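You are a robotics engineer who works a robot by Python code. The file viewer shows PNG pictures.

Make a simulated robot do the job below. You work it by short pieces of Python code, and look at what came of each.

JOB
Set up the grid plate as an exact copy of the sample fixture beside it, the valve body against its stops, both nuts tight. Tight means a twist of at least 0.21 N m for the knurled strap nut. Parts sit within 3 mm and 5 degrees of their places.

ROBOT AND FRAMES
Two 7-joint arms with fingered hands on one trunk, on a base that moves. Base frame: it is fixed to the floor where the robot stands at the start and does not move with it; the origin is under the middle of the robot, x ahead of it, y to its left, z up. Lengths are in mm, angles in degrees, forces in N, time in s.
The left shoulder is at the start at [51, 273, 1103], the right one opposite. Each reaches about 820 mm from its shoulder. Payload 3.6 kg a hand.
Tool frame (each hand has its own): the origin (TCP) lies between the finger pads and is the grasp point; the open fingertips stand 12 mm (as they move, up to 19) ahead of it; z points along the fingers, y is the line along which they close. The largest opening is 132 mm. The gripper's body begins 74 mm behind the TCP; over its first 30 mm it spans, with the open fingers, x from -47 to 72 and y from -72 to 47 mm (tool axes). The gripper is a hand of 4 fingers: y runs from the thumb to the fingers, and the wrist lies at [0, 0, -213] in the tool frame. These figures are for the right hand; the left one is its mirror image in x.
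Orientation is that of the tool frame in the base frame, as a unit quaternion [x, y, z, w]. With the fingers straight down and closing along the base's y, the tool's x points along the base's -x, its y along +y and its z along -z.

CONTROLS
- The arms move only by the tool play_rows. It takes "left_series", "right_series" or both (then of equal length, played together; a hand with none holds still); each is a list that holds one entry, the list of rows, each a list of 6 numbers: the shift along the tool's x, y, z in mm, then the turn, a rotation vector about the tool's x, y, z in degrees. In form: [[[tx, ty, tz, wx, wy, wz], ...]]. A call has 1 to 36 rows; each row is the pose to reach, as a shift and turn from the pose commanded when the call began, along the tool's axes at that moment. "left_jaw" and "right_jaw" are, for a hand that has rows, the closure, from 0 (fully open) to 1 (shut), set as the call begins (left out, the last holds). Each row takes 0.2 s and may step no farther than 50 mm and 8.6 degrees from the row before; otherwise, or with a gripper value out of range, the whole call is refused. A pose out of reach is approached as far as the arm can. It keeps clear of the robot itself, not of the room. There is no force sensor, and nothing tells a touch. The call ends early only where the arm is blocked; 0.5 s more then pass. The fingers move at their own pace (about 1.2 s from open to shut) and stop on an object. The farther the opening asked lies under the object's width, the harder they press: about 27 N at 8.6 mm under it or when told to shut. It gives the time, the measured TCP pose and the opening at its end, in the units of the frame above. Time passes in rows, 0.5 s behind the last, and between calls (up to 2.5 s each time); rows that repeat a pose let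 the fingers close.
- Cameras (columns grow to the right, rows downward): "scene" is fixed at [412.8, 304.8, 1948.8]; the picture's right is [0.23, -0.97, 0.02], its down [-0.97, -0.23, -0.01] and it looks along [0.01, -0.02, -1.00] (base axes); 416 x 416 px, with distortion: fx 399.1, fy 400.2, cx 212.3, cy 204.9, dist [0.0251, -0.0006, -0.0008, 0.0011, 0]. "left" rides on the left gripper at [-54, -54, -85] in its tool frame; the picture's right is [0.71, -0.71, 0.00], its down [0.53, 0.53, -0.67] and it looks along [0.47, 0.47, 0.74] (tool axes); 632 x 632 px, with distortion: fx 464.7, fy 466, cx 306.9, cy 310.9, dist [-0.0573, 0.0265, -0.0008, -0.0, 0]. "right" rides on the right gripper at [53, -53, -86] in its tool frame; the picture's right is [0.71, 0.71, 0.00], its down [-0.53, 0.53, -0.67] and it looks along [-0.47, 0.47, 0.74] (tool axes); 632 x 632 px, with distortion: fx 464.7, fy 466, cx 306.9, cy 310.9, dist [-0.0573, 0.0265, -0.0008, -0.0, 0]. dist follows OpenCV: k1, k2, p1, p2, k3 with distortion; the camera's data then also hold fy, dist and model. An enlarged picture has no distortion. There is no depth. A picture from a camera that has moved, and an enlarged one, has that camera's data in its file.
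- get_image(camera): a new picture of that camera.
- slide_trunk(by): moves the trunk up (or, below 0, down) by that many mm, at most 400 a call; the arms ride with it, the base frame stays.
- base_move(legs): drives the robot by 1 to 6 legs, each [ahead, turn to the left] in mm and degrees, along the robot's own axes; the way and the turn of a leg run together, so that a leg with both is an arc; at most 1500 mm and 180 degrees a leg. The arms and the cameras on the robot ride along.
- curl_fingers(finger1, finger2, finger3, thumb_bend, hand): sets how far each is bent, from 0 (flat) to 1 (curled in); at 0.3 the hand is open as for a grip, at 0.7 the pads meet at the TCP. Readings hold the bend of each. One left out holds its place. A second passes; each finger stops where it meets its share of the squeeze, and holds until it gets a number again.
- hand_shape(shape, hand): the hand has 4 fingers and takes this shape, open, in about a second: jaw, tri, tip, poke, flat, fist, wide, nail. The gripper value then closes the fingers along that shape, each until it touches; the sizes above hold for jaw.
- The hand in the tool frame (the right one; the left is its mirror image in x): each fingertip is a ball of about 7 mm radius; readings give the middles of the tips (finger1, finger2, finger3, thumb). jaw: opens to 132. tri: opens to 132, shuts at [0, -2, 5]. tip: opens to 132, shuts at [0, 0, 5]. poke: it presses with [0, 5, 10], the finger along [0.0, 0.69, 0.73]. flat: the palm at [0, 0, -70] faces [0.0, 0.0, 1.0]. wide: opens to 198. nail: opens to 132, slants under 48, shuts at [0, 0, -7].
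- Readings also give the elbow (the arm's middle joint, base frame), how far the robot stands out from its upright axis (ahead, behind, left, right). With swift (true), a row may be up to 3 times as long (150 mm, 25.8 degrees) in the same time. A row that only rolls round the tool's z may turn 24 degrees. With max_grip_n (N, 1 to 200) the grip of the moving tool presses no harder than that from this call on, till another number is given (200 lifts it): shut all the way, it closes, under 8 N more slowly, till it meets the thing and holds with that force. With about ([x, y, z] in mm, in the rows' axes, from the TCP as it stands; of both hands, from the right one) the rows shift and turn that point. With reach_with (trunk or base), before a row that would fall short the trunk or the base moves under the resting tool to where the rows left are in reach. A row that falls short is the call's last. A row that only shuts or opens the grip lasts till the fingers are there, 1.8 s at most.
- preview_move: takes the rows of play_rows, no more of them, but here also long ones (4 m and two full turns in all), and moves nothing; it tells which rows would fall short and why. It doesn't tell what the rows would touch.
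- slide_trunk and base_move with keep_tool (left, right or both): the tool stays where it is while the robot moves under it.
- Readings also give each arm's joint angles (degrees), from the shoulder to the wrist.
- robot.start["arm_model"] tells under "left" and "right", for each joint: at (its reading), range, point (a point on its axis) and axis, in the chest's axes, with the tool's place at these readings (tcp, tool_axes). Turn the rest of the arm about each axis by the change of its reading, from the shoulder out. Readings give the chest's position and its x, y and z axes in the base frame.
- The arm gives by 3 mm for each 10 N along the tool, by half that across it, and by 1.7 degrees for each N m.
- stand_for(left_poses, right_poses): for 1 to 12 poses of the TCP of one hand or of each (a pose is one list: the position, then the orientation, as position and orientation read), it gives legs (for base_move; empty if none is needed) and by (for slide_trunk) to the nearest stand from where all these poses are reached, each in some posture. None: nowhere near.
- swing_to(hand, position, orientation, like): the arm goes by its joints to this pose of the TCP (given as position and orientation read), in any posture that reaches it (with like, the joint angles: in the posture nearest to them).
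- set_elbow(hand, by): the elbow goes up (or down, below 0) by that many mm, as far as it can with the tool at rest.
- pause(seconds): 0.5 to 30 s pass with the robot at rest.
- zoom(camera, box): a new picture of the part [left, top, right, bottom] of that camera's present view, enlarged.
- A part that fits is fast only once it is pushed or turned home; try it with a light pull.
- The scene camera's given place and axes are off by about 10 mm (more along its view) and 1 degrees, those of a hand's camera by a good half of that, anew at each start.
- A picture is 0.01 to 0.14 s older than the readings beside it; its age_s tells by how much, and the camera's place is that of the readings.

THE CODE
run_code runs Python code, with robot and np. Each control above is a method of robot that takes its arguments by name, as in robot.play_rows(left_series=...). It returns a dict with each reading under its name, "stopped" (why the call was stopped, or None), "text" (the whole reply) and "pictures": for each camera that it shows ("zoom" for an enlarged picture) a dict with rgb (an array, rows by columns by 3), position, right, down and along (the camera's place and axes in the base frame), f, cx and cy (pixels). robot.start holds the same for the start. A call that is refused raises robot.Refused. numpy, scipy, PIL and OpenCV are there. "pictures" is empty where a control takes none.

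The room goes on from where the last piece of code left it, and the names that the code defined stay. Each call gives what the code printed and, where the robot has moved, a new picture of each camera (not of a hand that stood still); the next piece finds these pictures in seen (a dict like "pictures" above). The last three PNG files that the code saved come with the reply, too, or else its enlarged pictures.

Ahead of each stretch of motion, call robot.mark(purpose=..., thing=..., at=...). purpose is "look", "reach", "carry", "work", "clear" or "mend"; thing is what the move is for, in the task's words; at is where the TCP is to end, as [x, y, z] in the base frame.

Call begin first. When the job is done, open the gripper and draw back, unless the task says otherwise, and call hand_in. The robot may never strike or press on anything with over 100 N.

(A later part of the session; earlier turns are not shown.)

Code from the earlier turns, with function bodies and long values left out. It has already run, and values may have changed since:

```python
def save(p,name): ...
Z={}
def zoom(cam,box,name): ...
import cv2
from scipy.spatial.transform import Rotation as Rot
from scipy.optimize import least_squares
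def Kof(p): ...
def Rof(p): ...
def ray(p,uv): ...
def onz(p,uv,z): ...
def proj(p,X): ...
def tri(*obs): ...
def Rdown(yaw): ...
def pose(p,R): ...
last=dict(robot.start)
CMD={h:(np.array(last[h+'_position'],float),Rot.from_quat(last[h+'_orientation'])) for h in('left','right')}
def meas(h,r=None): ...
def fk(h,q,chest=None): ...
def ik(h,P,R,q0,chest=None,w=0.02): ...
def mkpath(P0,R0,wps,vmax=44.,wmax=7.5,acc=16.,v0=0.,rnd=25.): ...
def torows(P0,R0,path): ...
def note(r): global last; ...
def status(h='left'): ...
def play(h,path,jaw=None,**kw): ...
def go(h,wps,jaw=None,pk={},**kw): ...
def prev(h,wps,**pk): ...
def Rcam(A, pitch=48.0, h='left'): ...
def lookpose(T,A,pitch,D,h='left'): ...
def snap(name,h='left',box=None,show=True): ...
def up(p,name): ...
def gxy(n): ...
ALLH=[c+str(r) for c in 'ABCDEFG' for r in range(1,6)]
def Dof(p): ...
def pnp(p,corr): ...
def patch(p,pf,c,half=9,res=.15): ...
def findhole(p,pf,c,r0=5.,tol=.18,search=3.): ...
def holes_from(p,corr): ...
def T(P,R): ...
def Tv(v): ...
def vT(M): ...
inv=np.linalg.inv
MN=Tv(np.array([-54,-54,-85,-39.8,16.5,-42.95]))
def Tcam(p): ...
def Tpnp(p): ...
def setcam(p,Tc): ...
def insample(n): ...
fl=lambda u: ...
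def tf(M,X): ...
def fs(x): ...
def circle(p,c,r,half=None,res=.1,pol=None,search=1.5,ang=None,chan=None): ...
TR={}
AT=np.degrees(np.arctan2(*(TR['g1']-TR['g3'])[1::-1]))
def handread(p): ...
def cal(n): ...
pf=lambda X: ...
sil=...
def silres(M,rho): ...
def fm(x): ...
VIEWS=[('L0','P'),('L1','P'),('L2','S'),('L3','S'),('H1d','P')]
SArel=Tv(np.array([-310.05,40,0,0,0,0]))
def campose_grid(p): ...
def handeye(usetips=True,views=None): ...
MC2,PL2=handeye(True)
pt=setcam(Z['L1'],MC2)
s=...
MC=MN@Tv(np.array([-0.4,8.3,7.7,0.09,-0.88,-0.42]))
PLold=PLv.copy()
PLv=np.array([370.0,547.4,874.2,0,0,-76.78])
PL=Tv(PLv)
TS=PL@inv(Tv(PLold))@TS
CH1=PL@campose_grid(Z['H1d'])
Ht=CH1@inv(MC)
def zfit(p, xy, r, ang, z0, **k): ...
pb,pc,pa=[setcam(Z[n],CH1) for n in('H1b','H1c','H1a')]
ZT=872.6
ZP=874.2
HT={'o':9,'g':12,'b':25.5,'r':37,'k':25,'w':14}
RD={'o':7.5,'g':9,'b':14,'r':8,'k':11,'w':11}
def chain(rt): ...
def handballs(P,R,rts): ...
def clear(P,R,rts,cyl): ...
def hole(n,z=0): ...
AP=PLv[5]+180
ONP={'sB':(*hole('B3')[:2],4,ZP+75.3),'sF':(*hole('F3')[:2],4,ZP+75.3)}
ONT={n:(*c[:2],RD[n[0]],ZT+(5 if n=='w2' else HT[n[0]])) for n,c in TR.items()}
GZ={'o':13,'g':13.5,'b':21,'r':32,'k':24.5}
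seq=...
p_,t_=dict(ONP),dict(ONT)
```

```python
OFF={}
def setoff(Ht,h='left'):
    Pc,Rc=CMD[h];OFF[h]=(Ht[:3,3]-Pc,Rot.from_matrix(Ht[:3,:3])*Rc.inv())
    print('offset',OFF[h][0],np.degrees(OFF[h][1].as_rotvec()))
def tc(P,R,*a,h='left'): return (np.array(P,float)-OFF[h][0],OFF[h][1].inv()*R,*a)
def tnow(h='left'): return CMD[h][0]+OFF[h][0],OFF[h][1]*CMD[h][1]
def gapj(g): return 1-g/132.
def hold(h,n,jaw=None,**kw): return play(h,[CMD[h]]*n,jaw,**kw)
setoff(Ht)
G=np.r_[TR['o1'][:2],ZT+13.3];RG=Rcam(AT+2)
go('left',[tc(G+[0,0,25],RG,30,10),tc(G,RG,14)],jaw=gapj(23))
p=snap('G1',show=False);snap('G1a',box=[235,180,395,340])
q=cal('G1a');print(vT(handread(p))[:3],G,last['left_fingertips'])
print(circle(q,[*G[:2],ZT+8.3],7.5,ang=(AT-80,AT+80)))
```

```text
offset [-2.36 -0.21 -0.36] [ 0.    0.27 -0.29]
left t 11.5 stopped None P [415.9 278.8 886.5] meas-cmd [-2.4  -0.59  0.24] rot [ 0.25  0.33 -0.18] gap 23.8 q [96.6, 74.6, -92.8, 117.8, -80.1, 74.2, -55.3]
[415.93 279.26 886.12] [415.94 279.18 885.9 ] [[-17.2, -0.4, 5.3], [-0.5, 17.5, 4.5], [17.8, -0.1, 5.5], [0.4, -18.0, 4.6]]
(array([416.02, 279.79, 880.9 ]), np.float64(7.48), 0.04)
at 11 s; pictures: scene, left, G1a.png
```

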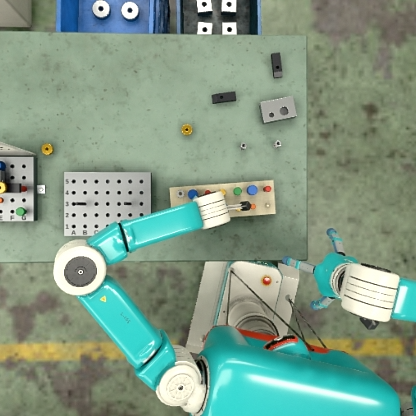

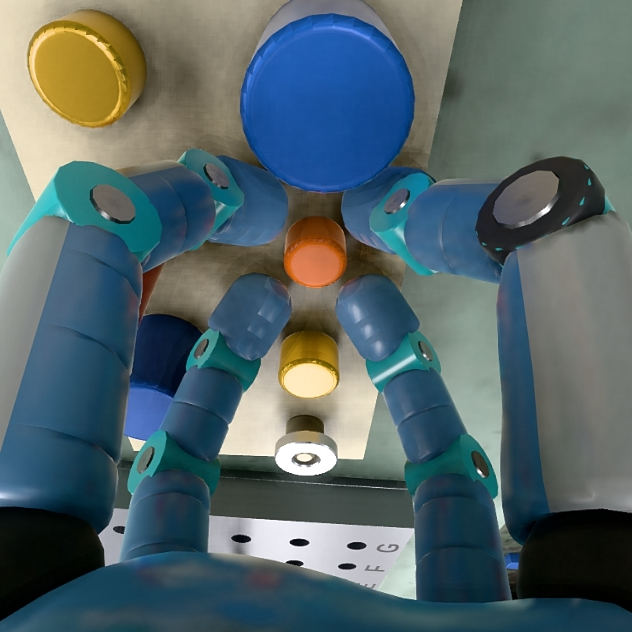

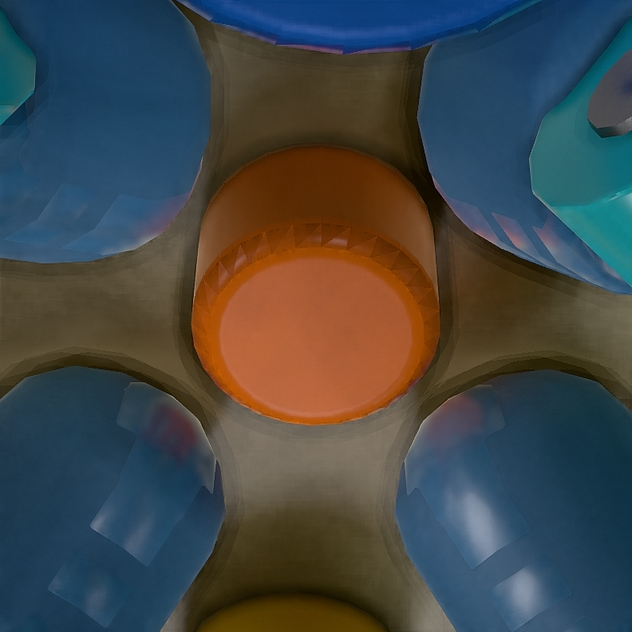

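```python
hold('left',2,jaw=1,max_grip_n=14)
print(last['left_fingertips'])
snap('G1b',box=[235,180,395,340])
robot.mark(purpose='carry',thing='orange pin to hole E2',at=[float(x) for x in hole('E2',13.3)])
go('left',[tc(G+[0,0,18],RG,10,0),tc(G+[0,0,52],RG,25)])
print(last['left_fingertips'])
snap('G1c',box=[235,150,395,310])
```

```text
left t 12.8 stopped None P [415.8 278.3 886.6] meas-cmd [-2.5  -1.09  0.34] rot [ 0.14  0.36 -0.18] gap 11.5 q [96.7, 74.6, -92.7, 117.9, -80.1, 74.2, -55.2]
[[-11.2, 0.5, 4.6], [-0.9, 11.8, 4.9], [10.9, 0.0, 4.6], [-0.6, -9.7, 3.7]]
left t 14.4 stopped None P [416.4 279.1 939.4] meas-cmd [-1.9  -0.29  1.14] rot [ 0.    0.27 -0.29] gap 11.5 q [102.7, 76.5, -90.8, 116.5, -73.6, 79.8, -57.4]
[[-11.2, 0.5, 4.6], [-0.9, 11.8, 4.9], [10.9, 0.0, 4.6], [-0.6, -9.7, 3.7]]
at 14 s; pictures: scene, left, G1b.png, G1c.png
```

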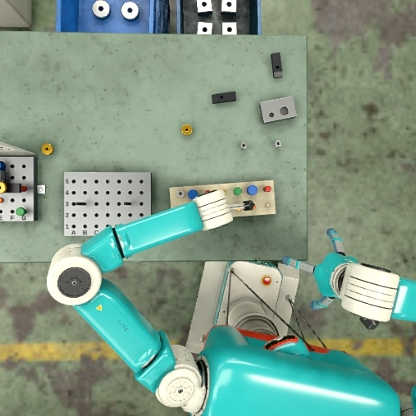

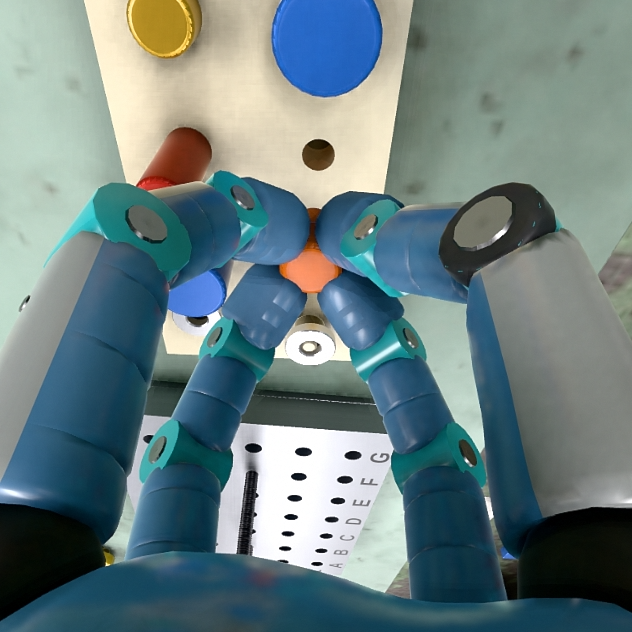

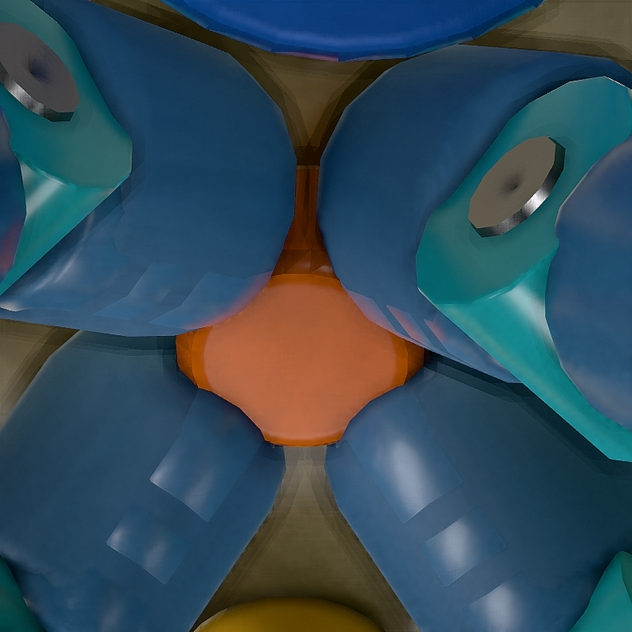

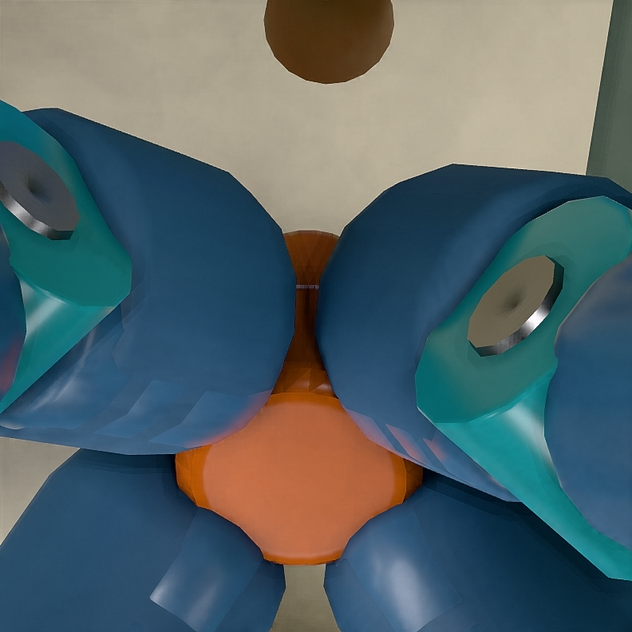

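```python
def circ(p,c,r,angs,search=1.2,pol=None,chan=None,fixr=False,draw=None):
    c=np.array(c,float);th=np.radians(np.concatenate([np.arange(a,b+.1,2.) for a,b in angs]));im=p['rgb'].astype(np.float32)
    for it in range(3):
        rs=np.arange(r-search,r+search,.02)
        X=np.stack([c[0]+np.outer(np.cos(th),rs),c[1]+np.outer(np.sin(th),rs),np.full((len(th),len(rs)),c[2])],-1)
        uv=proj(p,X.reshape(-1,3)).reshape(len(th),len(rs),2).astype(np.float32)
        pr=cv2.remap(im,uv[...,0],uv[...,1],cv2.INTER_LINEAR)
        if chan is not None:pr=chan(pr)[...,None].astype(np.float32)
        pr=cv2.GaussianBlur(pr,(0,0),sigmaX=3,sigmaY=.3).reshape(len(th),len(rs),-1)
        g=np.linalg.norm(np.diff(pr,axis=1),axis=2) if pol is None else pol*np.diff(pr,axis=1).mean(2)
        k=g.argmax(1);E=X[np.arange(len(th)),k,:2];U=uv[np.arange(len(th)),k]
        s=least_squares(lambda a:np.r_[np.hypot(*(E-a[:2]).T)-(r if fixr else a[2])],[*c[:2],r],loss='cauchy',f_scale=.08);c[:2]=s.x[:2];r=r if fixr else s.x[2];search=max(search*.7,.5)
    if draw:
        o=p['rgb'].copy();t=np.linspace(0,2*np.pi,90)
        for u in proj(p,np.c_[c[0]+r*np.cos(t),c[1]+r*np.sin(t),np.full(90,c[2])]):cv2.circle(o,(int(round(u[0])),int(round(u[1]))),1,(255,255,255),-1)
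        for u in U:cv2.circle(o,(int(round(u[0])),int(round(u[1]))),1,(255,0,255),-1)
        save(o,draw+'.png')
    return c,round(float(r),3),round(float(np.median(np.abs(s.fun))),3)
CH={'o':lambda a:(a[...,0]-a[...,2])/(a.sum(-1)+30)*100-(a[...,1]-a[...,2])/(a.sum(-1)+30)*60,'r':lambda a:(a[...,0]-a[...,1])/(a.sum(-1)+30)*100}
def intool(n): return setcam(Z[n] if isinstance(n,str) else n,MC)
def boxat(Xt,half=53):
    u=proj(setcam(Z['H1'],MC),Xt)[0];return [u[0]-half,u[1]-half,u[0]+half,u[1]+half]
snap('G1d',box=boxat([0,0,6]),show=False)
ARC=[(-50,-32),(35,55),(122,140)]
c0,r0,e0=circ(intool('G1a'),[0,.3,5.3],7.5,ARC,chan=CH['o'],pol=-1,draw='f0');print(c0,r0,e0)
c1,r1,e1=circ(intool('G1d'),[0,1.5,5.3],7.5,ARC,chan=CH['o'],pol=-1,draw='f1');print(c1,r1,e1)
o=MC[:3,3];print('in hand',o+(c1-o)*r0/r1)
```

```text
[0.11 0.47 5.3 ] 7.606 0.025
[-0.01  1.96  5.3 ] 7.542 0.056
in hand [0.38 2.37 6.06]
at 14 s; pictures: f0.png, f1.png
```

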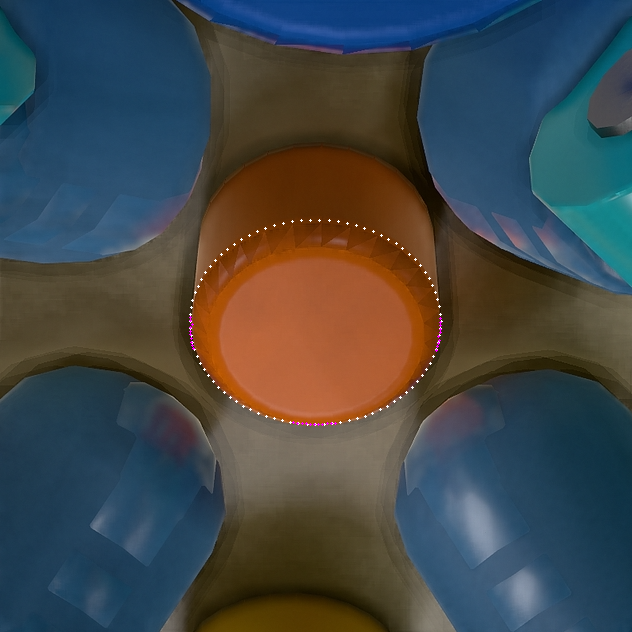

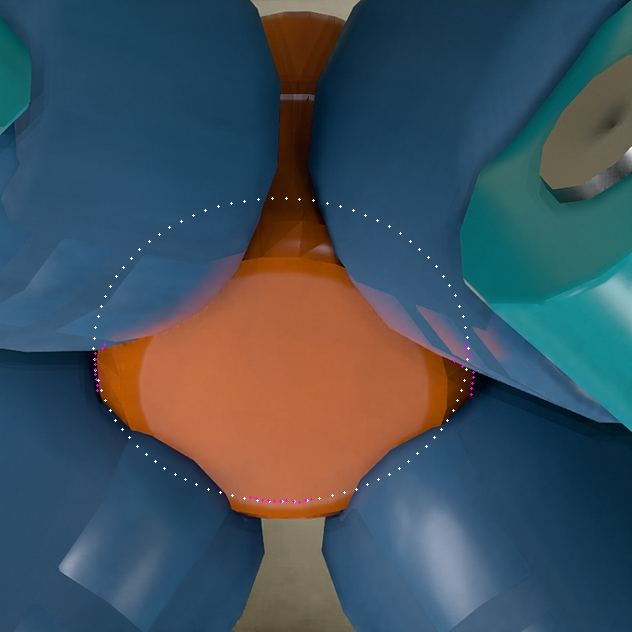

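```python
def extremes(p,c,r):
    t=np.linspace(0,2*np.pi,720);u=proj(p,np.c_[c[0]+r*np.cos(t),c[1]+r*np.sin(t),np.full(720,c[2])]);return np.array([u[:,0].min(),u[:,0].max(),u[:,1].max(),u[:,1].min()])
s=least_squares(lambda x:extremes(intool('G1a'),[x[0],x[1],5.3],x[2])[:3]-[191,440.5,424.5],[0,0,7.5],diff_step=1e-3,x_scale=1);print(s.x);rr=s.x[2]
s=least_squares(lambda x:extremes(intool('G1d'),x,rr)[:3]-[97,475,518.5],[.1,1,5.3]);print(s.x);cin=s.x
for L in(10,11,12,13):print(L,extremes(intool('G1d'),cin+[0,0,8.3+L],4.5),extremes(intool('G1d'),cin+[0,0,8.3],7.5))
print('before',extremes(intool('G1a'),[.11,.47,13.6],7.5))
snap('G1e',box=[265,100,371,206],show=False);print('tray hole',circ(cal('G1e'),[*G[:2],ZT],5.5,[(0,358)]))
```

```text
[0.2  0.5  7.56]
[0.17 1.81 4.2 ]
10 [189.76 389.89 213.26  40.33] [110.39 465.4  397.03 100.94]
11 [190.55 389.49 201.23  28.76] [110.39 465.4  397.03 100.94]
12 [191.33 389.09 189.34  17.34] [110.39 465.4  397.03 100.94]
13 [192.1  388.69 177.59   6.05] [110.39 465.4  397.03 100.94]
before [198.23 432.69 344.38 146.93]
tray hole (array([415.95, 279.29, 872.6 ]), 5.537, 0.013)
at 14 s; pictures: 098_zoom.png
```

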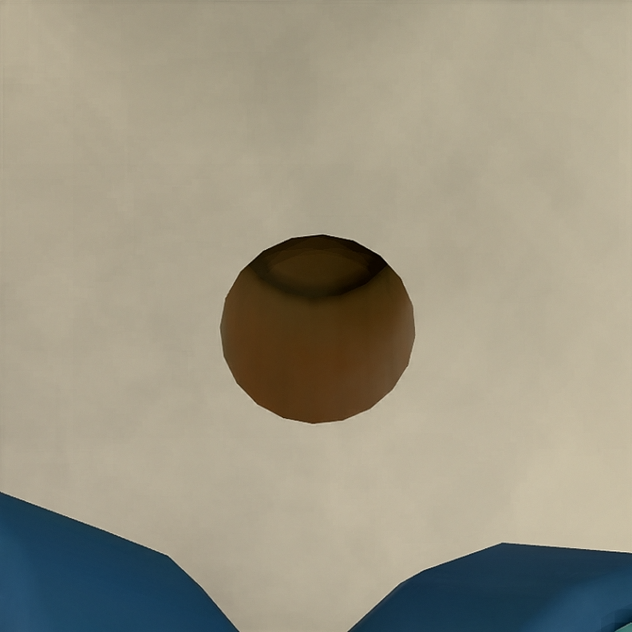

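```python
def tcp_for(tip_tool,Xw,R): return np.array(Xw,float)-R.apply(tip_tool)
tip=np.array([.5,1.45,24.5]);RP=Rcam(AP-45)
Hv=tcp_for(tip,hole('E2',8),RP)
Pn,Rn=tnow()
wp=[tc(Pn*.6+Hv*.4+[0,0,50],Rcam(AT-18),None,50),tc(np.r_[Hv[:2],972],RP,None,18),tc(Hv,RP,22)]
path=mkpath(*CMD['left'],wp)
print([clear(P+OFF['left'][0],R,14,ONP)[0] for P,R in path])
prev('left',wp)
go('left',wp)
def platefix(name,box=None,show=False,upd=True,skip=()):
    p=snap(name,box=box,show=show);H0=T(*tnow())
    C=H0@MC
    for it in range(2):
        q=setcam(p,C);pf=lambda X:proj(q,tf(PL,X))
        f={k:findhole(p,pf,gxy(k),tol=.12,search=4 if it==0 else 2.5) for k in ALLH if k not in ONP and k not in('B3','F3') and k not in skip};f={k:v[0] for k,v in f.items() if v}
        if len(f)<2:print('too few holes',list(f));return None
        X=np.array([tf(PL,gxy(k)) for k in f]);U=np.array(list(f.values()));Hr=handread(p);sc=p['f']/465*.05
        def res(x):
            H=Hr@Tv(x);return np.r_[((proj(setcam(p,H@MC),X)-U)/sc).ravel(),x[:3]/1.,x[3:]/.12]
        s=least_squares(res,np.zeros(6),loss='soft_l1');H=Hr@Tv(s.x);C=H@MC
    print(name,list(f),'rms',np.sqrt(np.mean(s.fun[:-6]**2)).round(2),'vs read',s.x,'sd',np.sqrt(np.diag(inv(s.jac.T@s.jac)))[:3])
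    p['holes']=f;p['H']=H
    if upd:setoff(H)
    return H
H=platefix('P1')
print('tip in plate frame',tf(inv(PL),tf(H,tip))-gxy('E2'))
```

```text
[155.6, 137.4, 113.1, 84.0, 55.7, 31.6, 12.6, 18.7, 19.7, 16.5, 16.3, 16.3]
12 rows; every row is in reach
left fingertips at the last pose, as now bent (base frame): [[349.0, 500.0, 904.0], [358.0, 514.0, 903.0], [344.0, 521.0, 904.0], [337.0, 508.0, 904.0]]
left t 17.2 stopped None P [347.5 510.  907.1] meas-cmd [-1.22 -0.73  0.04] rot [-0.    0.27 -0.12] gap 11.5 q [86.5, 110.5, -90.4, 114.2, -76.4, 77.0, -147.2]
P1 ['A5', 'B4', 'B5', 'C2', 'C4', 'C5', 'E1', 'E4', 'F2', 'G3'] rms 0.97 vs read [ 0.71  0.53 -0.41 -0.03  0.03 -0.13] sd [0.02 0.02 0.03]
offset [-1.3  -0.1   1.05] [-0.    0.28  0.04]
tip in plate frame [0.13 1.05 9.41]
at 17 s; pictures: scene, left
```

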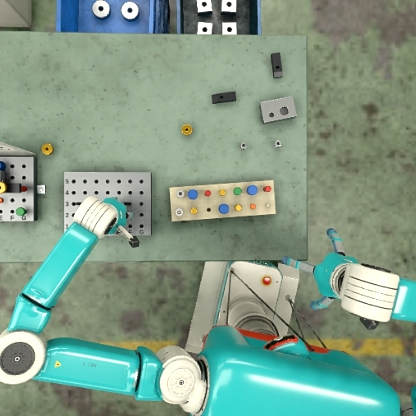

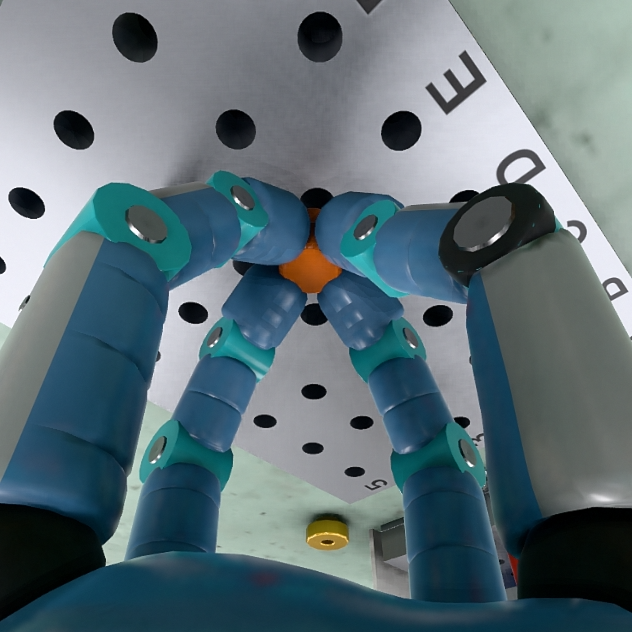

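```python
go('left',[tc(tcp_for(tip,hole('E2',3),RP),RP,6,0),tc(tcp_for(tip,hole('E2',-4),RP),RP,4)])
Hexp=T(*tnow());H=platefix('P2',upd=False)
print('tip in plate frame',tf(inv(PL),tf(H,tip))-gxy('E2'),'dev',vT(inv(Hexp)@H))
snap('P2a',box=boxat([0,0,6]))
```

```text
left t 18.3 stopped None P [345.8 511.6 894.8] meas-cmd [-1.85  0.98  1.15] rot [-0.    0.28 -0.11] gap 11.7 q [85.0, 110.2, -91.3, 114.6, -77.4, 74.8, -147.5]
P2 ['A5', 'B4', 'B5', 'C2', 'C4', 'C5', 'D3', 'E1', 'E4', 'F2', 'G3'] rms 1.15 vs read [-0.    0.81 -0.04 -0.04  0.04 -0.08] sd [0.02 0.02 0.04]
tip in plate frame [-0.81  0.06 -3.58] dev [ 0.79  0.08 -0.42  0.04  0.04  0.2 ]
at 18 s; pictures: scene, left, P2a.png
```

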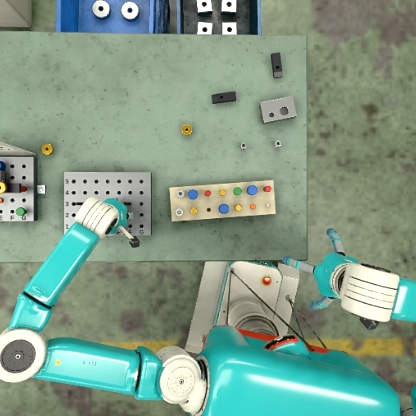

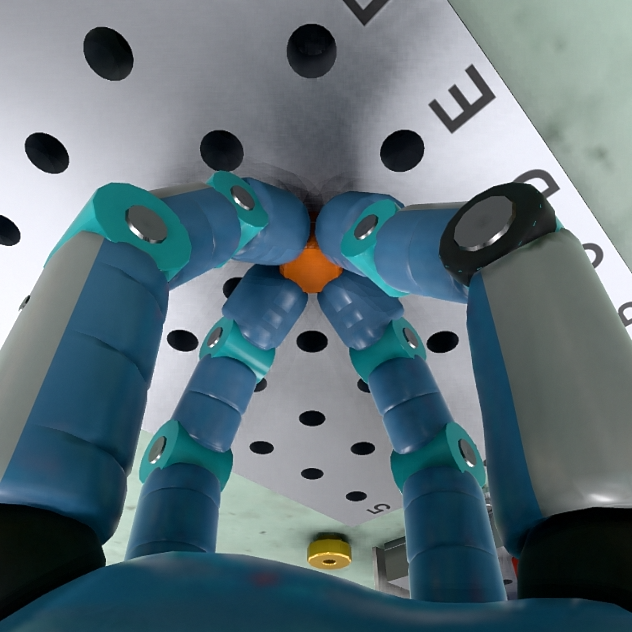

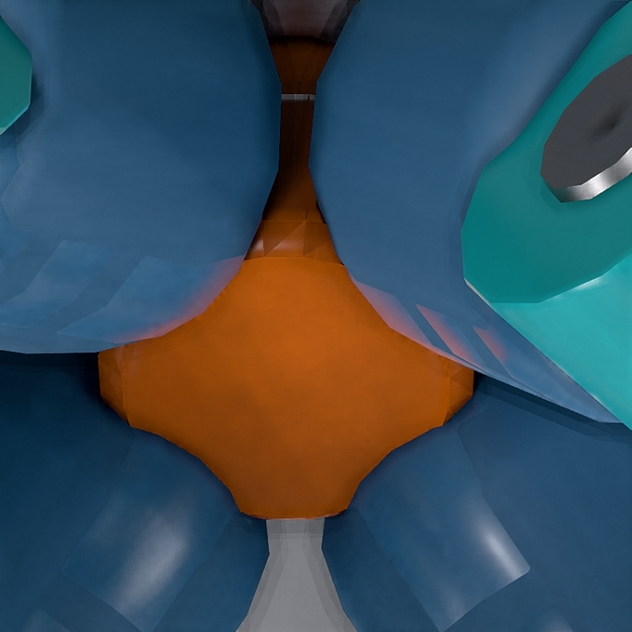

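```python
go('left',[tc(tcp_for(tip,hole('E2',-13),RP)+PL[:3,:3]@[.4,0,0],RP,4)])
Hexp=T(*tnow());H=platefix('P3',upd=False)
print('tip in plate frame',tf(inv(PL),tf(H,tip))-gxy('E2'),'dev',vT(inv(Hexp)@H))
snap('P3a',box=boxat([0,0,6]))
```

```text
left t 19.4 stopped None P [347.1 510.5 885.4] meas-cmd [-0.65  0.27  0.75] rot [-0.    0.28 -0.11] gap 11.8 q [84.0, 109.7, -91.7, 114.6, -78.0, 73.4, -147.3]
P3 ['A5', 'B4', 'B5', 'C2', 'C4', 'C5', 'D3', 'E1', 'E4'] rms 0.53 vs read [ 0.47  0.24 -0.57 -0.05  0.04 -0.05] sd [0.02 0.01 0.03]
tip in plate frame [ -0.45   0.16 -11.82] dev [ 0.83  0.16 -1.18  0.01  0.04  0.14]
at 19 s; pictures: scene, left, P3a.png
```

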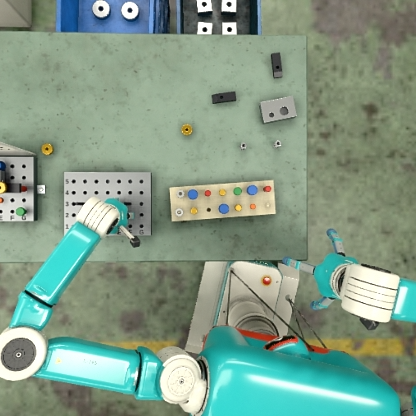

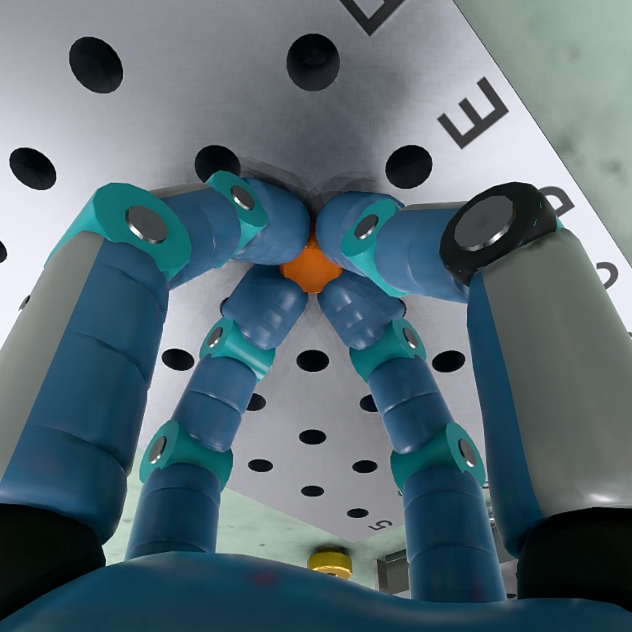

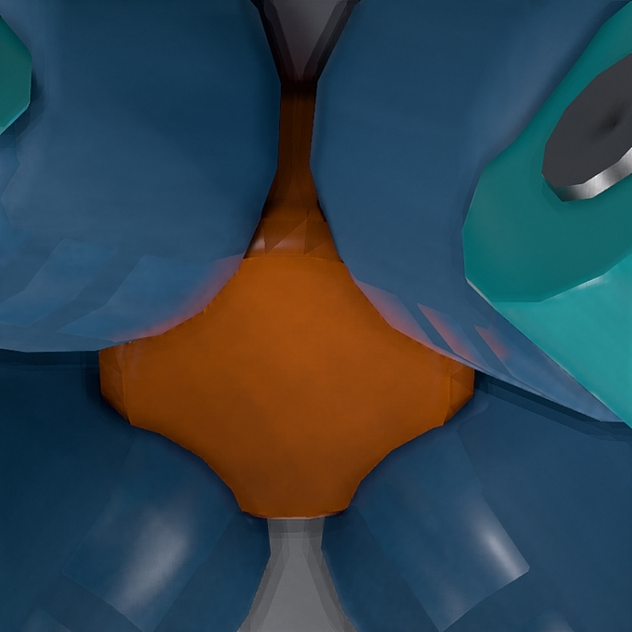

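```python
OFFP=(np.array([-1.5,.3,1.0]),OFF['left'][1]);OFFT=(np.array([-2.3,-.4,.3]),Rot.from_rotvec(np.radians([.05,.29,-.24])))
def tco(o,P,R,*a): return (np.array(P,float)-o[0],o[1].inv()*R,*a)
ONP['E2']=(*hole('E2')[:2],7.5,ZP+9);ONT.pop('o1')
def check(path,rt,obst):
    c=[clear(P+OFF['left'][0],R,rt,obst) for P,R in path];print('clearance',[x[0] for x in c],min(c))
ZS=972.
def release(g,purpose_thing,n=2):
    robot.mark(purpose='clear',thing=purpose_thing,at=[float(x) for x in tnow()[0]])
    hold('left',n,jaw=gapj(g))
def to_tray(n,a=0,gap=None,gz=None,name=''):
    global G,RG
    k=n[0];G=np.r_[TR[n][:2],ZT+(gz or GZ[k])];RG=Rcam(AT+a);Pn,Rn=tnow()
    wp=[tc(np.r_[Pn[:2],ZS+4],Rn,None,22),tco(OFFT,np.r_[G[:2],max(G[2]+62,950)],RG,None,30),tco(OFFT,G+[0,0,14],RG,30,0),tco(OFFT,G,RG,12)]
    path=mkpath(*CMD['left'],wp);ob={**ONP,**{m:v for m,v in ONT.items() if m!=n}}
    check(path,(gap or 2*RD[k]+7.5)/2+6.5,ob)
    robot.mark(purpose='reach',thing=name,at=[float(x) for x in G])
    j=gapj(gap or 2*RD[k]+7.5)
    if abs((gap or 2*RD[k]+7.5)-last['left_finger_gap'])<1.5: play('left',path)
    else:
        play('left',path[:4]);play('left',path[4:],j)
    OFF['left']=OFFT
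GZ={'o':13.0,'g':13.8,'b':24,'r':35.5,'k':25}
release(22.5,'orange pin in E2')
snap('P4',box=boxat([0,0,6],80))
to_tray('o2',a=0,name='second orange pin')
p=snap('G2a',box=boxat([0,0,6]));print(vT(handread(p))[:3]-G)
```

```text
left t 20.8 stopped None P [346.9 510.1 885.4] meas-cmd [-0.85 -0.13  0.75] rot [ 0.09  0.21 -0.11] gap 22.9 q [84.0, 109.8, -91.7, 114.8, -78.1, 73.3, -147.2]
clearance [6.5, 16.0, 18.9, 11.5, 33.0, 62.1, 57.6, 46.1, 38.5, 43.4, 43.1, 29.9, 11.2, 4.0, -0.6] (-0.6, 'r2')
left t 24.3 stopped None P [453.  163.3 886.5] meas-cmd [-0.92 -1.62  1.2 ] rot [-0.12  0.09  0.01] gap 22.9 q [101.3, 53.2, -92.8, 104.7, -77.4, 73.9, -48.5]
[ 1.64 -1.2   0.22]
at 24 s; pictures: scene, left, P4.png, G2a.png
```

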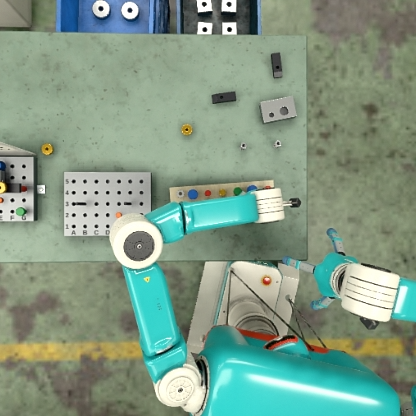

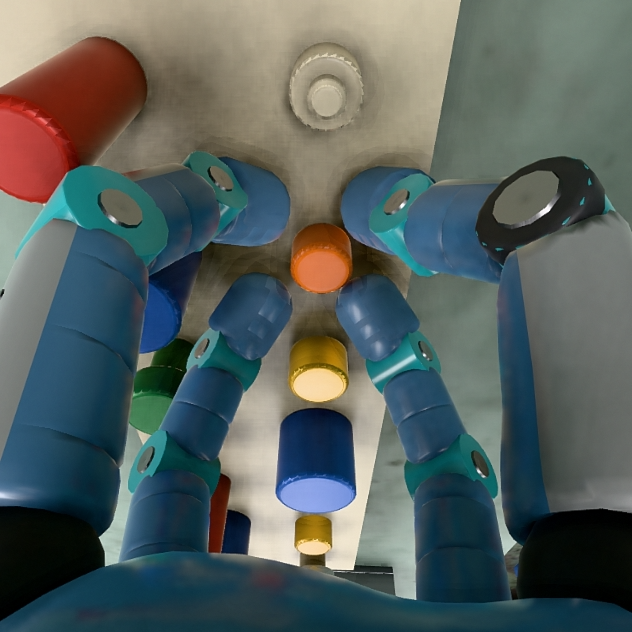

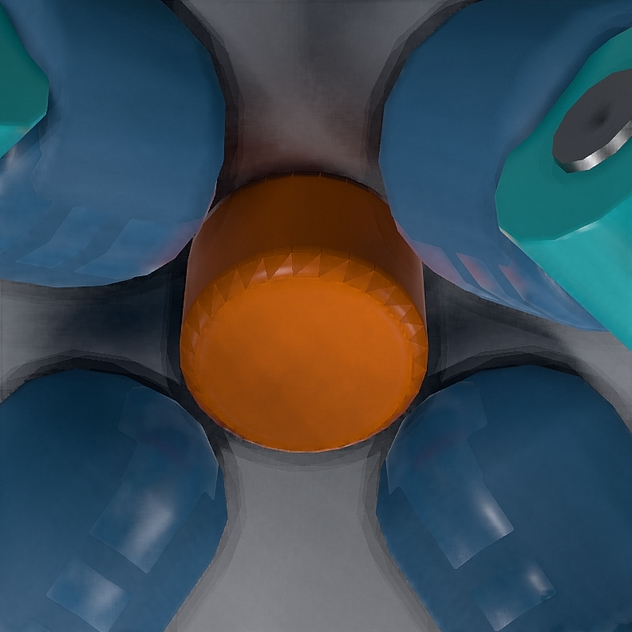

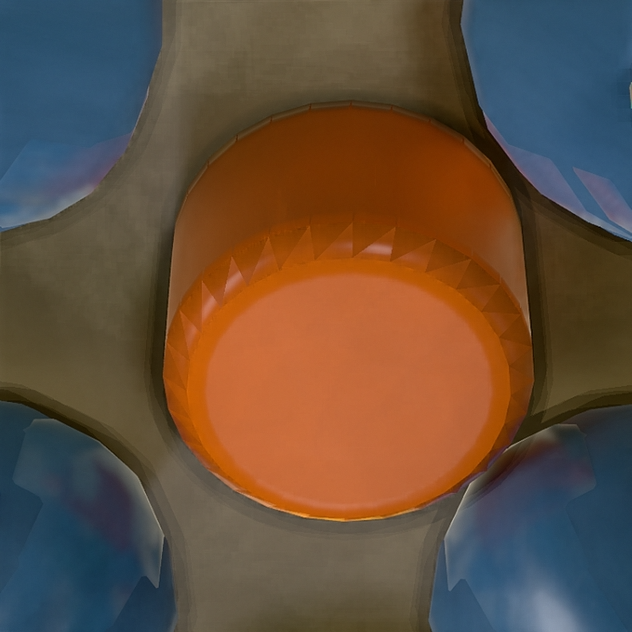

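```python
s=least_squares(lambda x:extremes(intool('G2a'),[x[0],x[1],x[2]],7.56)[:3]-[163.5,534,520],[1,1,5.3]);print(s.x)
Hr=handread(Z['G2a']);print(tf(Hr,s.x),TR['o2'])
Hr[:3,3]+=.7*(np.r_[TR['o2'][:2],880.9]-tf(Hr,s.x));setoff(Hr)
go('left',[tc(G,RG,4)])
def pick(name,hn,gz,force=14,lift=42):
    hold('left',2,jaw=1,max_grip_n=force)
    robot.mark(purpose='carry',thing=name+' to hole '+hn,at=[float(x) for x in hole(hn,gz)])
    go('left',[tc(G+[0,0,16],RG,10,0),tc(G+[0,0,lift],RG,25)])
    t=np.array(last['left_fingertips']);print(t.tolist(),'centre',(t[0,0]+t[2,0])/2,(t[1,1]+t[3,1])/2)
pick('orange pin','B2',13)
snap('G2b',box=boxat([0,0,6]))
```

```text
[3.03 1.07 5.92]
[451.08 165.64 879.89] [451.62 164.52 881.  ]
offset [-0.28 -2.39  1.23] [-0.09  0.11  0.05]
left t 24.9 stopped None P [448.7 165.  885.3] meas-cmd [-3.2  -1.91  0.93] rot [ 0.1  -0.05 -0.07] gap 24.2 q [101.3, 53.5, -92.9, 105.5, -77.6, 74.1, -48.4]
left t 25.8 stopped None P [450.4 164.4 886.5] meas-cmd [-1.5  -2.51  2.13] rot [-0.09  0.11  0.04] gap 7.9 q [101.4, 53.6, -92.8, 105.5, -77.5, 74.1, -48.3]
left t 27.2 stopped None P [450.7 167.1 927.5] meas-cmd [-1.2   0.19  1.13] rot [-0.01 -0.03 -0.07] gap 11.0 q [104.5, 55.5, -90.1, 104.9, -73.5, 78.4, -49.9]
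[[-12.7, -0.5, 4.3], [0.0, 12.0, 5.0], [9.9, -0.2, 3.9], [1.0, -9.4, 4.5]] centre -1.3999999999999995 1.2999999999999998
at 27 s; pictures: scene, left, G2b.png
```

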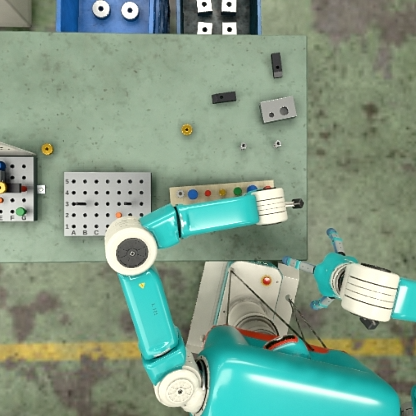

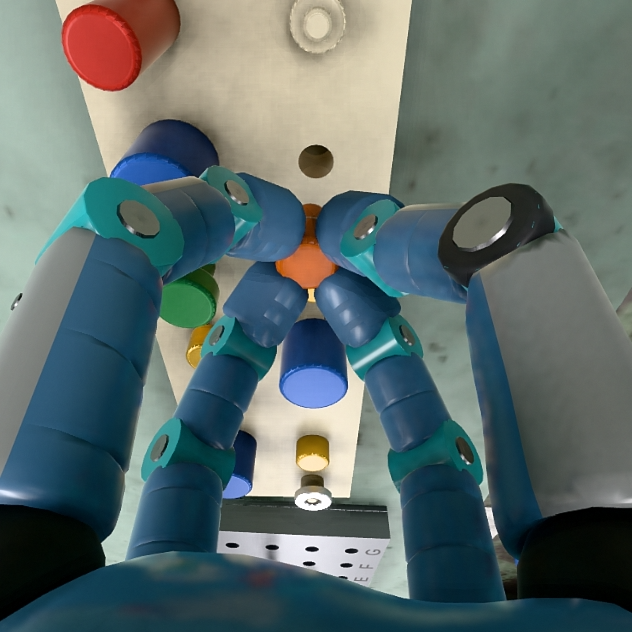

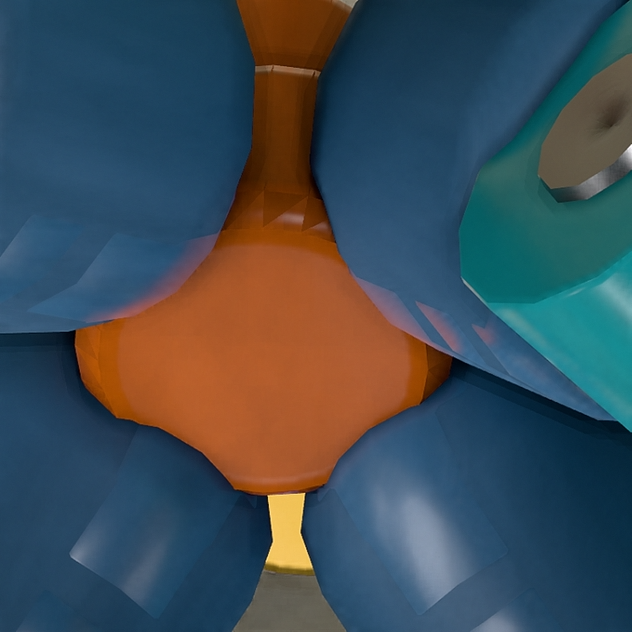

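```python
def gridded(p,name,step=50):
    o=p['rgb'].copy()
    for x in range(0,632,step):
        for y in range(0,632,step):cv2.drawMarker(o,(x,y),(255,255,255),cv2.MARKER_CROSS,5,1)
    save(o,name+'.png')
p=snap('G2c',box=boxat([0,0,10.5]),show=True)
```

```text
at 27 s; pictures: G2c.png
```

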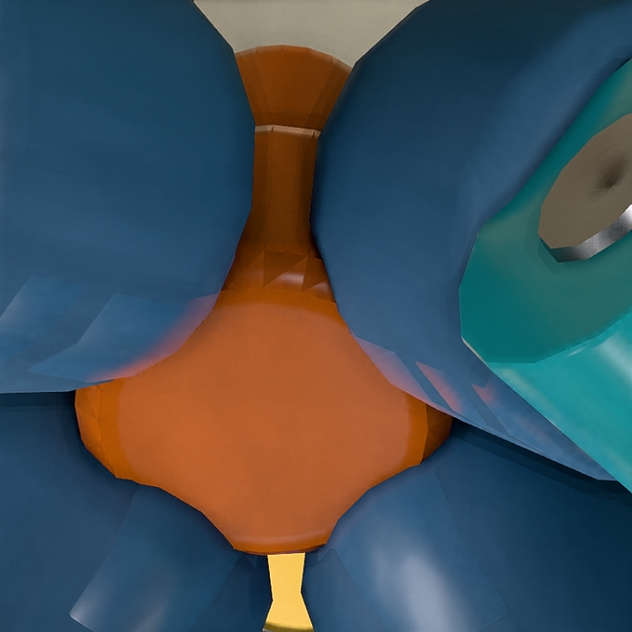

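```python
def circ3(x,h,r,n=360):
    Rr=Rot.from_rotvec(np.radians([x[3],x[4],0]));t=np.linspace(0,2*np.pi,n,endpoint=False)
    return Rr.apply(np.c_[r*np.cos(t),r*np.sin(t),np.full(n,h)])+x[:3]
def ptres(p,x,h,r,us):
    # signed distance (px) of picture points from a circle of the part
    Rr=Rot.from_rotvec(np.radians([x[3],x[4],0]));a=Rr.apply([0,0,1]);c=x[:3]+a*h;e=[]
    for u in us:
        o,v=ray(p,u);t=((c-o)@a)/(v@a);X=o+t*v;d=X-c;n=np.linalg.norm(d);Y=c+d*r/n
        T_=np.cross(a,d/n);q=proj(p,[Y,Y+T_*.01]);tt=q[1]-q[0];tt/=np.linalg.norm(tt);w=np.array(u)-q[0]
        e.append(np.sign(n-r)*abs(w[0]*tt[1]-w[1]*tt[0]))
    return e
def fitpart(name,feats,x0,zsd=1.,tsd=3.,free=None,draw=True):
    p=intool(name);x0=np.array(x0,float)
    def f(y):
        x=y[:5];e=[]
        for i,(h,r,us) in enumerate(feats):
            if free and i==free[0]:h,r=y[5],y[6]
            e+=ptres(p,x,h,r,us)
        return np.r_[np.array(e)/1.2,(x[2]-x0[2])/zsd,x[3:5]/tsd,[(y[6]-feats[free[0]][1])/.3] if free else []]
    s=least_squares(f,np.r_[x0,feats[free[0]][:2]] if free else x0);x=s.x[:5]
    print(name,'pose',s.x,'rms',np.sqrt(np.mean(s.fun**2)).round(2),'sd',np.sqrt(np.diag(inv(s.jac.T@s.jac))))
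    return x
def axis(x): return Rot.from_rotvec(np.radians([x[3],x[4],0])).apply([0,0,1])
x=fitpart('G1d',[(0,7.56,[(97,370),(475,385),(290,518.5)]),(8.5,7.5,[(281,95),(314,95)]),(20.3,4.5,[(261,18),(280,13),(300,12),(325,15),(345,25)])],[0,1.8,4.2,0,0],free=(2,))
F2=[(0,7.56,[(75,405),(452,425),(275,554)]),(8.5,7.5,[(255,126),(285,126.5),(320,130)]),(20.3,4.5,[(235,53),(260,46),(283,44.5),(305,47),(330,55),(352,68)])]
x=fitpart('G2c',F2,[-1,1.8,4.2,0,0],free=(2,));print(x[:3]+axis(x)*20.3)
x=fitpart('G2c',F2,[-1,1.8,4.2,0,0]);print(x[:3]+axis(x)*20.3)
```

```text
G1d pose [-0.24  1.36  3.7  -0.78  1.69 21.44  4.38] rms 0.44 sd [0.14 0.14 0.26 1.51 1.45 1.11 0.27]
G2c pose [-1.81  1.02  3.75 -0.81  2.72 21.2   4.75] rms 0.64 sd [0.15 0.16 0.23 1.57 1.41 1.05 0.22]
[-0.85  1.31 24.02]
G2c pose [-1.73  1.12  3.58  1.44  0.76] rms 0.83 sd [0.11 0.11 0.23 0.2  0.22]
[-1.46  0.61 23.88]
at 27 s; pictures: none, as the robot has not moved
```

```python
def untilt(R,tx,ty): return R*Rot.from_rotvec(np.radians([tx,ty,0])).inv()
def to_hole(hn,tip,RPn,rt,hover=7,zs=None):
    global RP,TIP,HN
    RP,TIP,HN=RPn,np.array(tip,float),hn
    Hv=tcp_for(TIP,hole(hn,hover),RP);Pn,Rn=tnow();zs=zs or ZS
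    d=Pn[:2]-Hv[:2];d/=np.linalg.norm(d)
    wp=[tc(np.r_[Pn[:2]-d*40,zs],Rn,None,40),tco(OFFP,np.r_[Hv[:2],zs+4],RP,None,20),tco(OFFP,Hv,RP,22)]
    path=mkpath(*CMD['left'],wp);check(path,rt,ONP);play('left',path);OFF['left']=OFFP
    H=platefix('P'+hn);print('tip off hole',tf(inv(PL),tf(H,TIP))-gxy(hn));return H
def tipmove(zs,sp=5,dxy=(0,0)):
    go('left',[tc(tcp_for(TIP,hole(HN,z),RP)+PL[:3,:3]@np.r_[dxy,0],RP,sp,0) for z in zs])
    Hexp=T(*tnow());H=platefix('Q'+HN,upd=False)
    if H is None:H=handread(Z['Q'+HN])
    dv=PL[:3,:3].T@(H[:3,3]-Hexp[:3,3]);o=tf(inv(PL),tf(H,TIP))-gxy(HN)
    print('tip off hole',o,'dev',dv);return o,dv
ONT.pop('o2')
H=to_hole('B2',[-1.0,1.0,24],untilt(Rcam(AP),.3,1.5),14)
```

```text
clearance [276.5, 259.4, 227.5, 186.1, 145.5, 106.1, 67.0, 31.6, 14.1, 22.9, 28.0, 16.1, 9.7, 7.5, 7.5, 7.5] (7.5, 'sB')
left t 30.9 stopped None P [325.5 600.6 905.2] meas-cmd [-1.1   2.05  1.04] rot [-0.06  0.45 -0.12] gap 10.8 q [86.1, 116.6, -95.9, 102.7, -73.5, 74.8, -121.7]
PB2 ['C1', 'C2', 'C3', 'C4'] rms 0.87 vs read [ 0.49 -0.14 -0.11 -0.07 -0.07 -0.05] sd [0.06 0.06 0.09]
offset [-1.2  1.5  1.2] [-0.15  0.26 -0.11]
tip off hole [-1.04  0.56  7.2 ]
at 31 s; pictures: scene, left
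```

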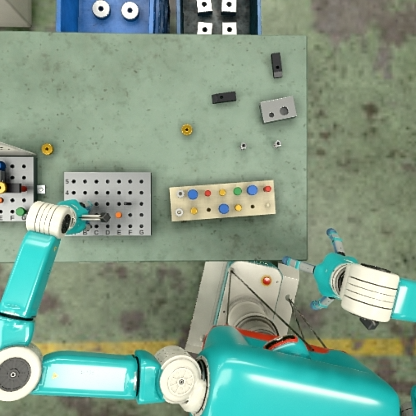

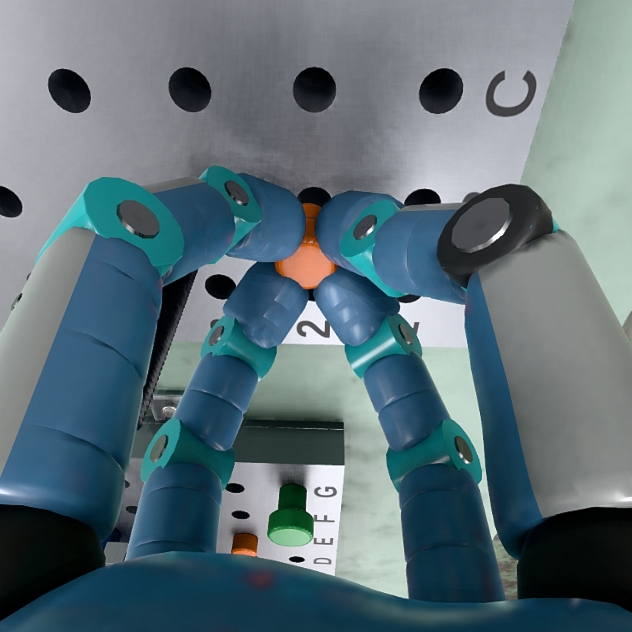

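```python
def insert(L=12,first=-3.5):
    o,dv=tipmove([3,first],sp=5)
    if dv[2]>1.4:
        print('NOT IN');return False
    o,dv=tipmove([-L-1.2],sp=5,dxy=-.5*dv[:2]);return True
insert()
snap('B2z',box=boxat([0,0,10.5]))
```

```text
left t 32.0 stopped None P [324.8 597.  898.3] meas-cmd [-1.5  -0.35  4.84] rot [-0.19  0.07 -0.27] gap 10.8 q [85.3, 116.4, -96.4, 103.4, -73.8, 73.1, -121.2]
QB2 ['C1', 'C2', 'C3', 'C4'] rms 0.75 vs read [-0.87  0.41  0.49 -0.06 -0.05  0.03] sd [0.05 0.04 0.08]
tip off hole [ 1.24  0.11 -0.01] dev [ 1.2  -0.01  3.48]
NOT IN
at 32 s; pictures: scene, left, B2z.png
```

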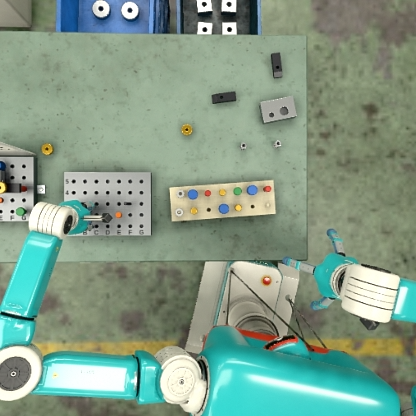

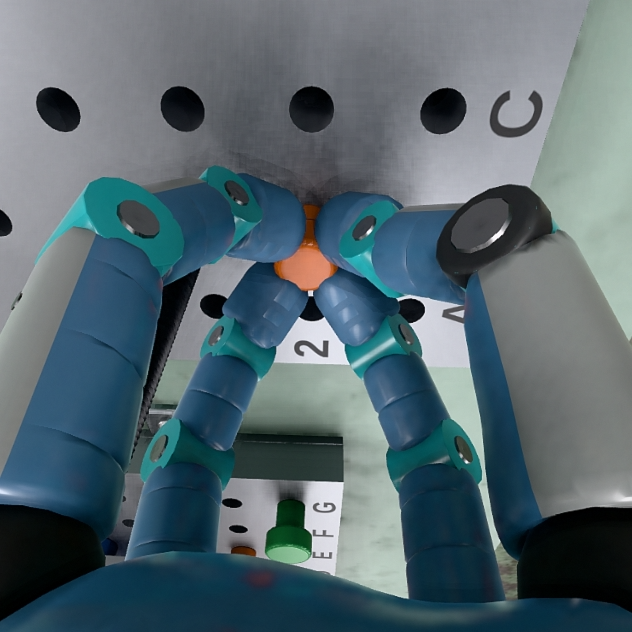

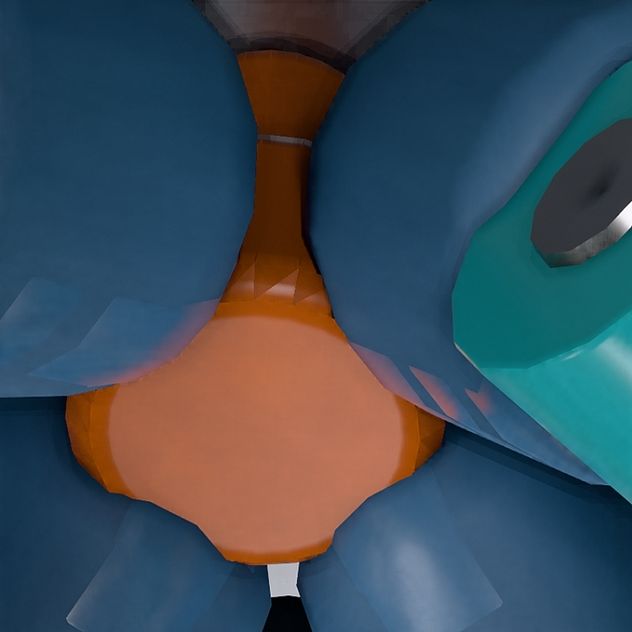

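```python
robot.mark(purpose='work',thing='orange pin into hole B2',at=[float(x) for x in hole('B2',13)])
go('left',[tc(tcp_for(TIP,hole(HN,-1.5),RP),RP,3,0),tc(tcp_for(TIP,hole(HN,-2),RP)+PL[:3,:3]@[-1.3,0,0],RP,1.5,0)])
Hexp=T(*tnow());H=platefix('Q2',upd=False);print(tf(inv(PL),tf(H,TIP))-gxy(HN),PL[:3,:3].T@(H[:3,3]-Hexp[:3,3]))
snap('B2y',box=boxat([0,0,10.5]))
```

```text
left t 32.9 stopped None P [324.6 597.4 898.5] meas-cmd [-1.4  -1.21  3.54] rot [-0.19  0.07 -0.27] gap 10.9 q [85.3, 116.5, -96.3, 103.3, -73.7, 73.2, -121.4]
Q2 ['C1', 'C2', 'C3', 'C4'] rms 1.29 vs read [-0.94  0.4   0.51 -0.03 -0.03  0.04] sd [0.04 0.04 0.07]
[0.9  0.03 0.18] [ 2.14 -0.06  2.17]
at 33 s; pictures: scene, B2y.png
```

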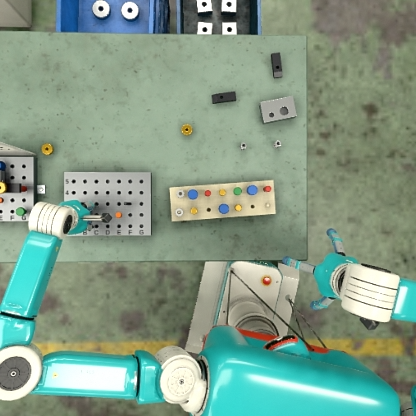

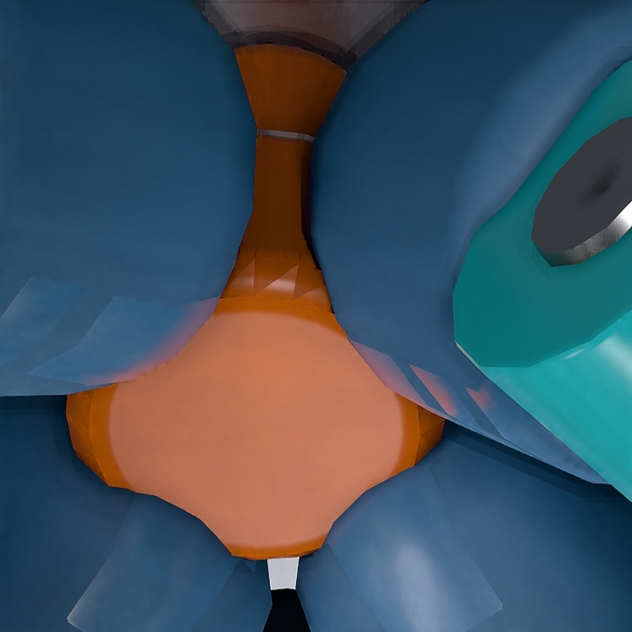

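```python
F=[(0,7.56,[(66,415),(444,430),(270,559)]),(8.5,7.5,[(257,131),(285,132),(313,136)]),(20.4,4.75,[(234,47),(265,44),(300,48),(330,60),(347,71)])]
x=fitpart('B2y',F,[-1,1.8,3.7,0,0]);t2=x[:3]+axis(x)*20.4;print(t2,'in plate',tf(inv(PL),tf(H,t2))-gxy('B2'),'axis',PL[:3,:3].T@H[:3,:3]@axis(x))
F2[2]=(20.4,4.75,F2[2][2]);xx=fitpart('G2c',F2,[-1,1.8,3.7,0,0]);print(xx[:3]+axis(xx)*20.4)
xx=fitpart('G1d',[(0,7.56,[(97,370),(475,385),(290,518.5)]),(8.5,7.5,[(281,95),(314,95)]),(20.4,4.75,[(261,18),(280,13),(300,12),(325,15),(345,25)])],[0,1.8,4.2,0,0]);t1=xx[:3]+axis(xx)*20.4
print(t1,[tf(inv(PL),tf(Z[n]['H'],t1))-gxy('E2') for n in('P1','P2','P3')])
xx=least_squares(lambda x:extremes(intool('P4'),x,7.56)[:3]-[181,427,451],[.1,1,4]).x;print('seated pin top',tf(inv(PL),tf(Z['P3']['H'],xx))-gxy('E2'))
```

```text
B2y pose [-1.93  1.39  3.29  0.86  0.47] rms 0.77 sd [0.11 0.11 0.22 0.19 0.25]
[-1.76  1.08 23.69] in plate [1.38 0.61 0.51] axis [ 0.02  0.01 -1.  ]
G2c pose [-1.77  1.08  3.65  0.41  1.62] rms 0.66 sd [0.11 0.11 0.23 0.2  0.22]
[-1.19  0.93 24.05]
G1d pose [-0.23  1.38  3.66 -0.36  1.19] rms 0.56 sd [0.12 0.12 0.24 0.26 0.28]
[ 0.2   1.5  24.05] [array([0.44, 1.11, 9.85]), array([-0.5 ,  0.12, -3.14]), array([ -0.14,   0.21, -11.37])]
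seated pin top [-1.21  0.96  7.23]
at 33 s; pictures: none, as the robot has not moved
```

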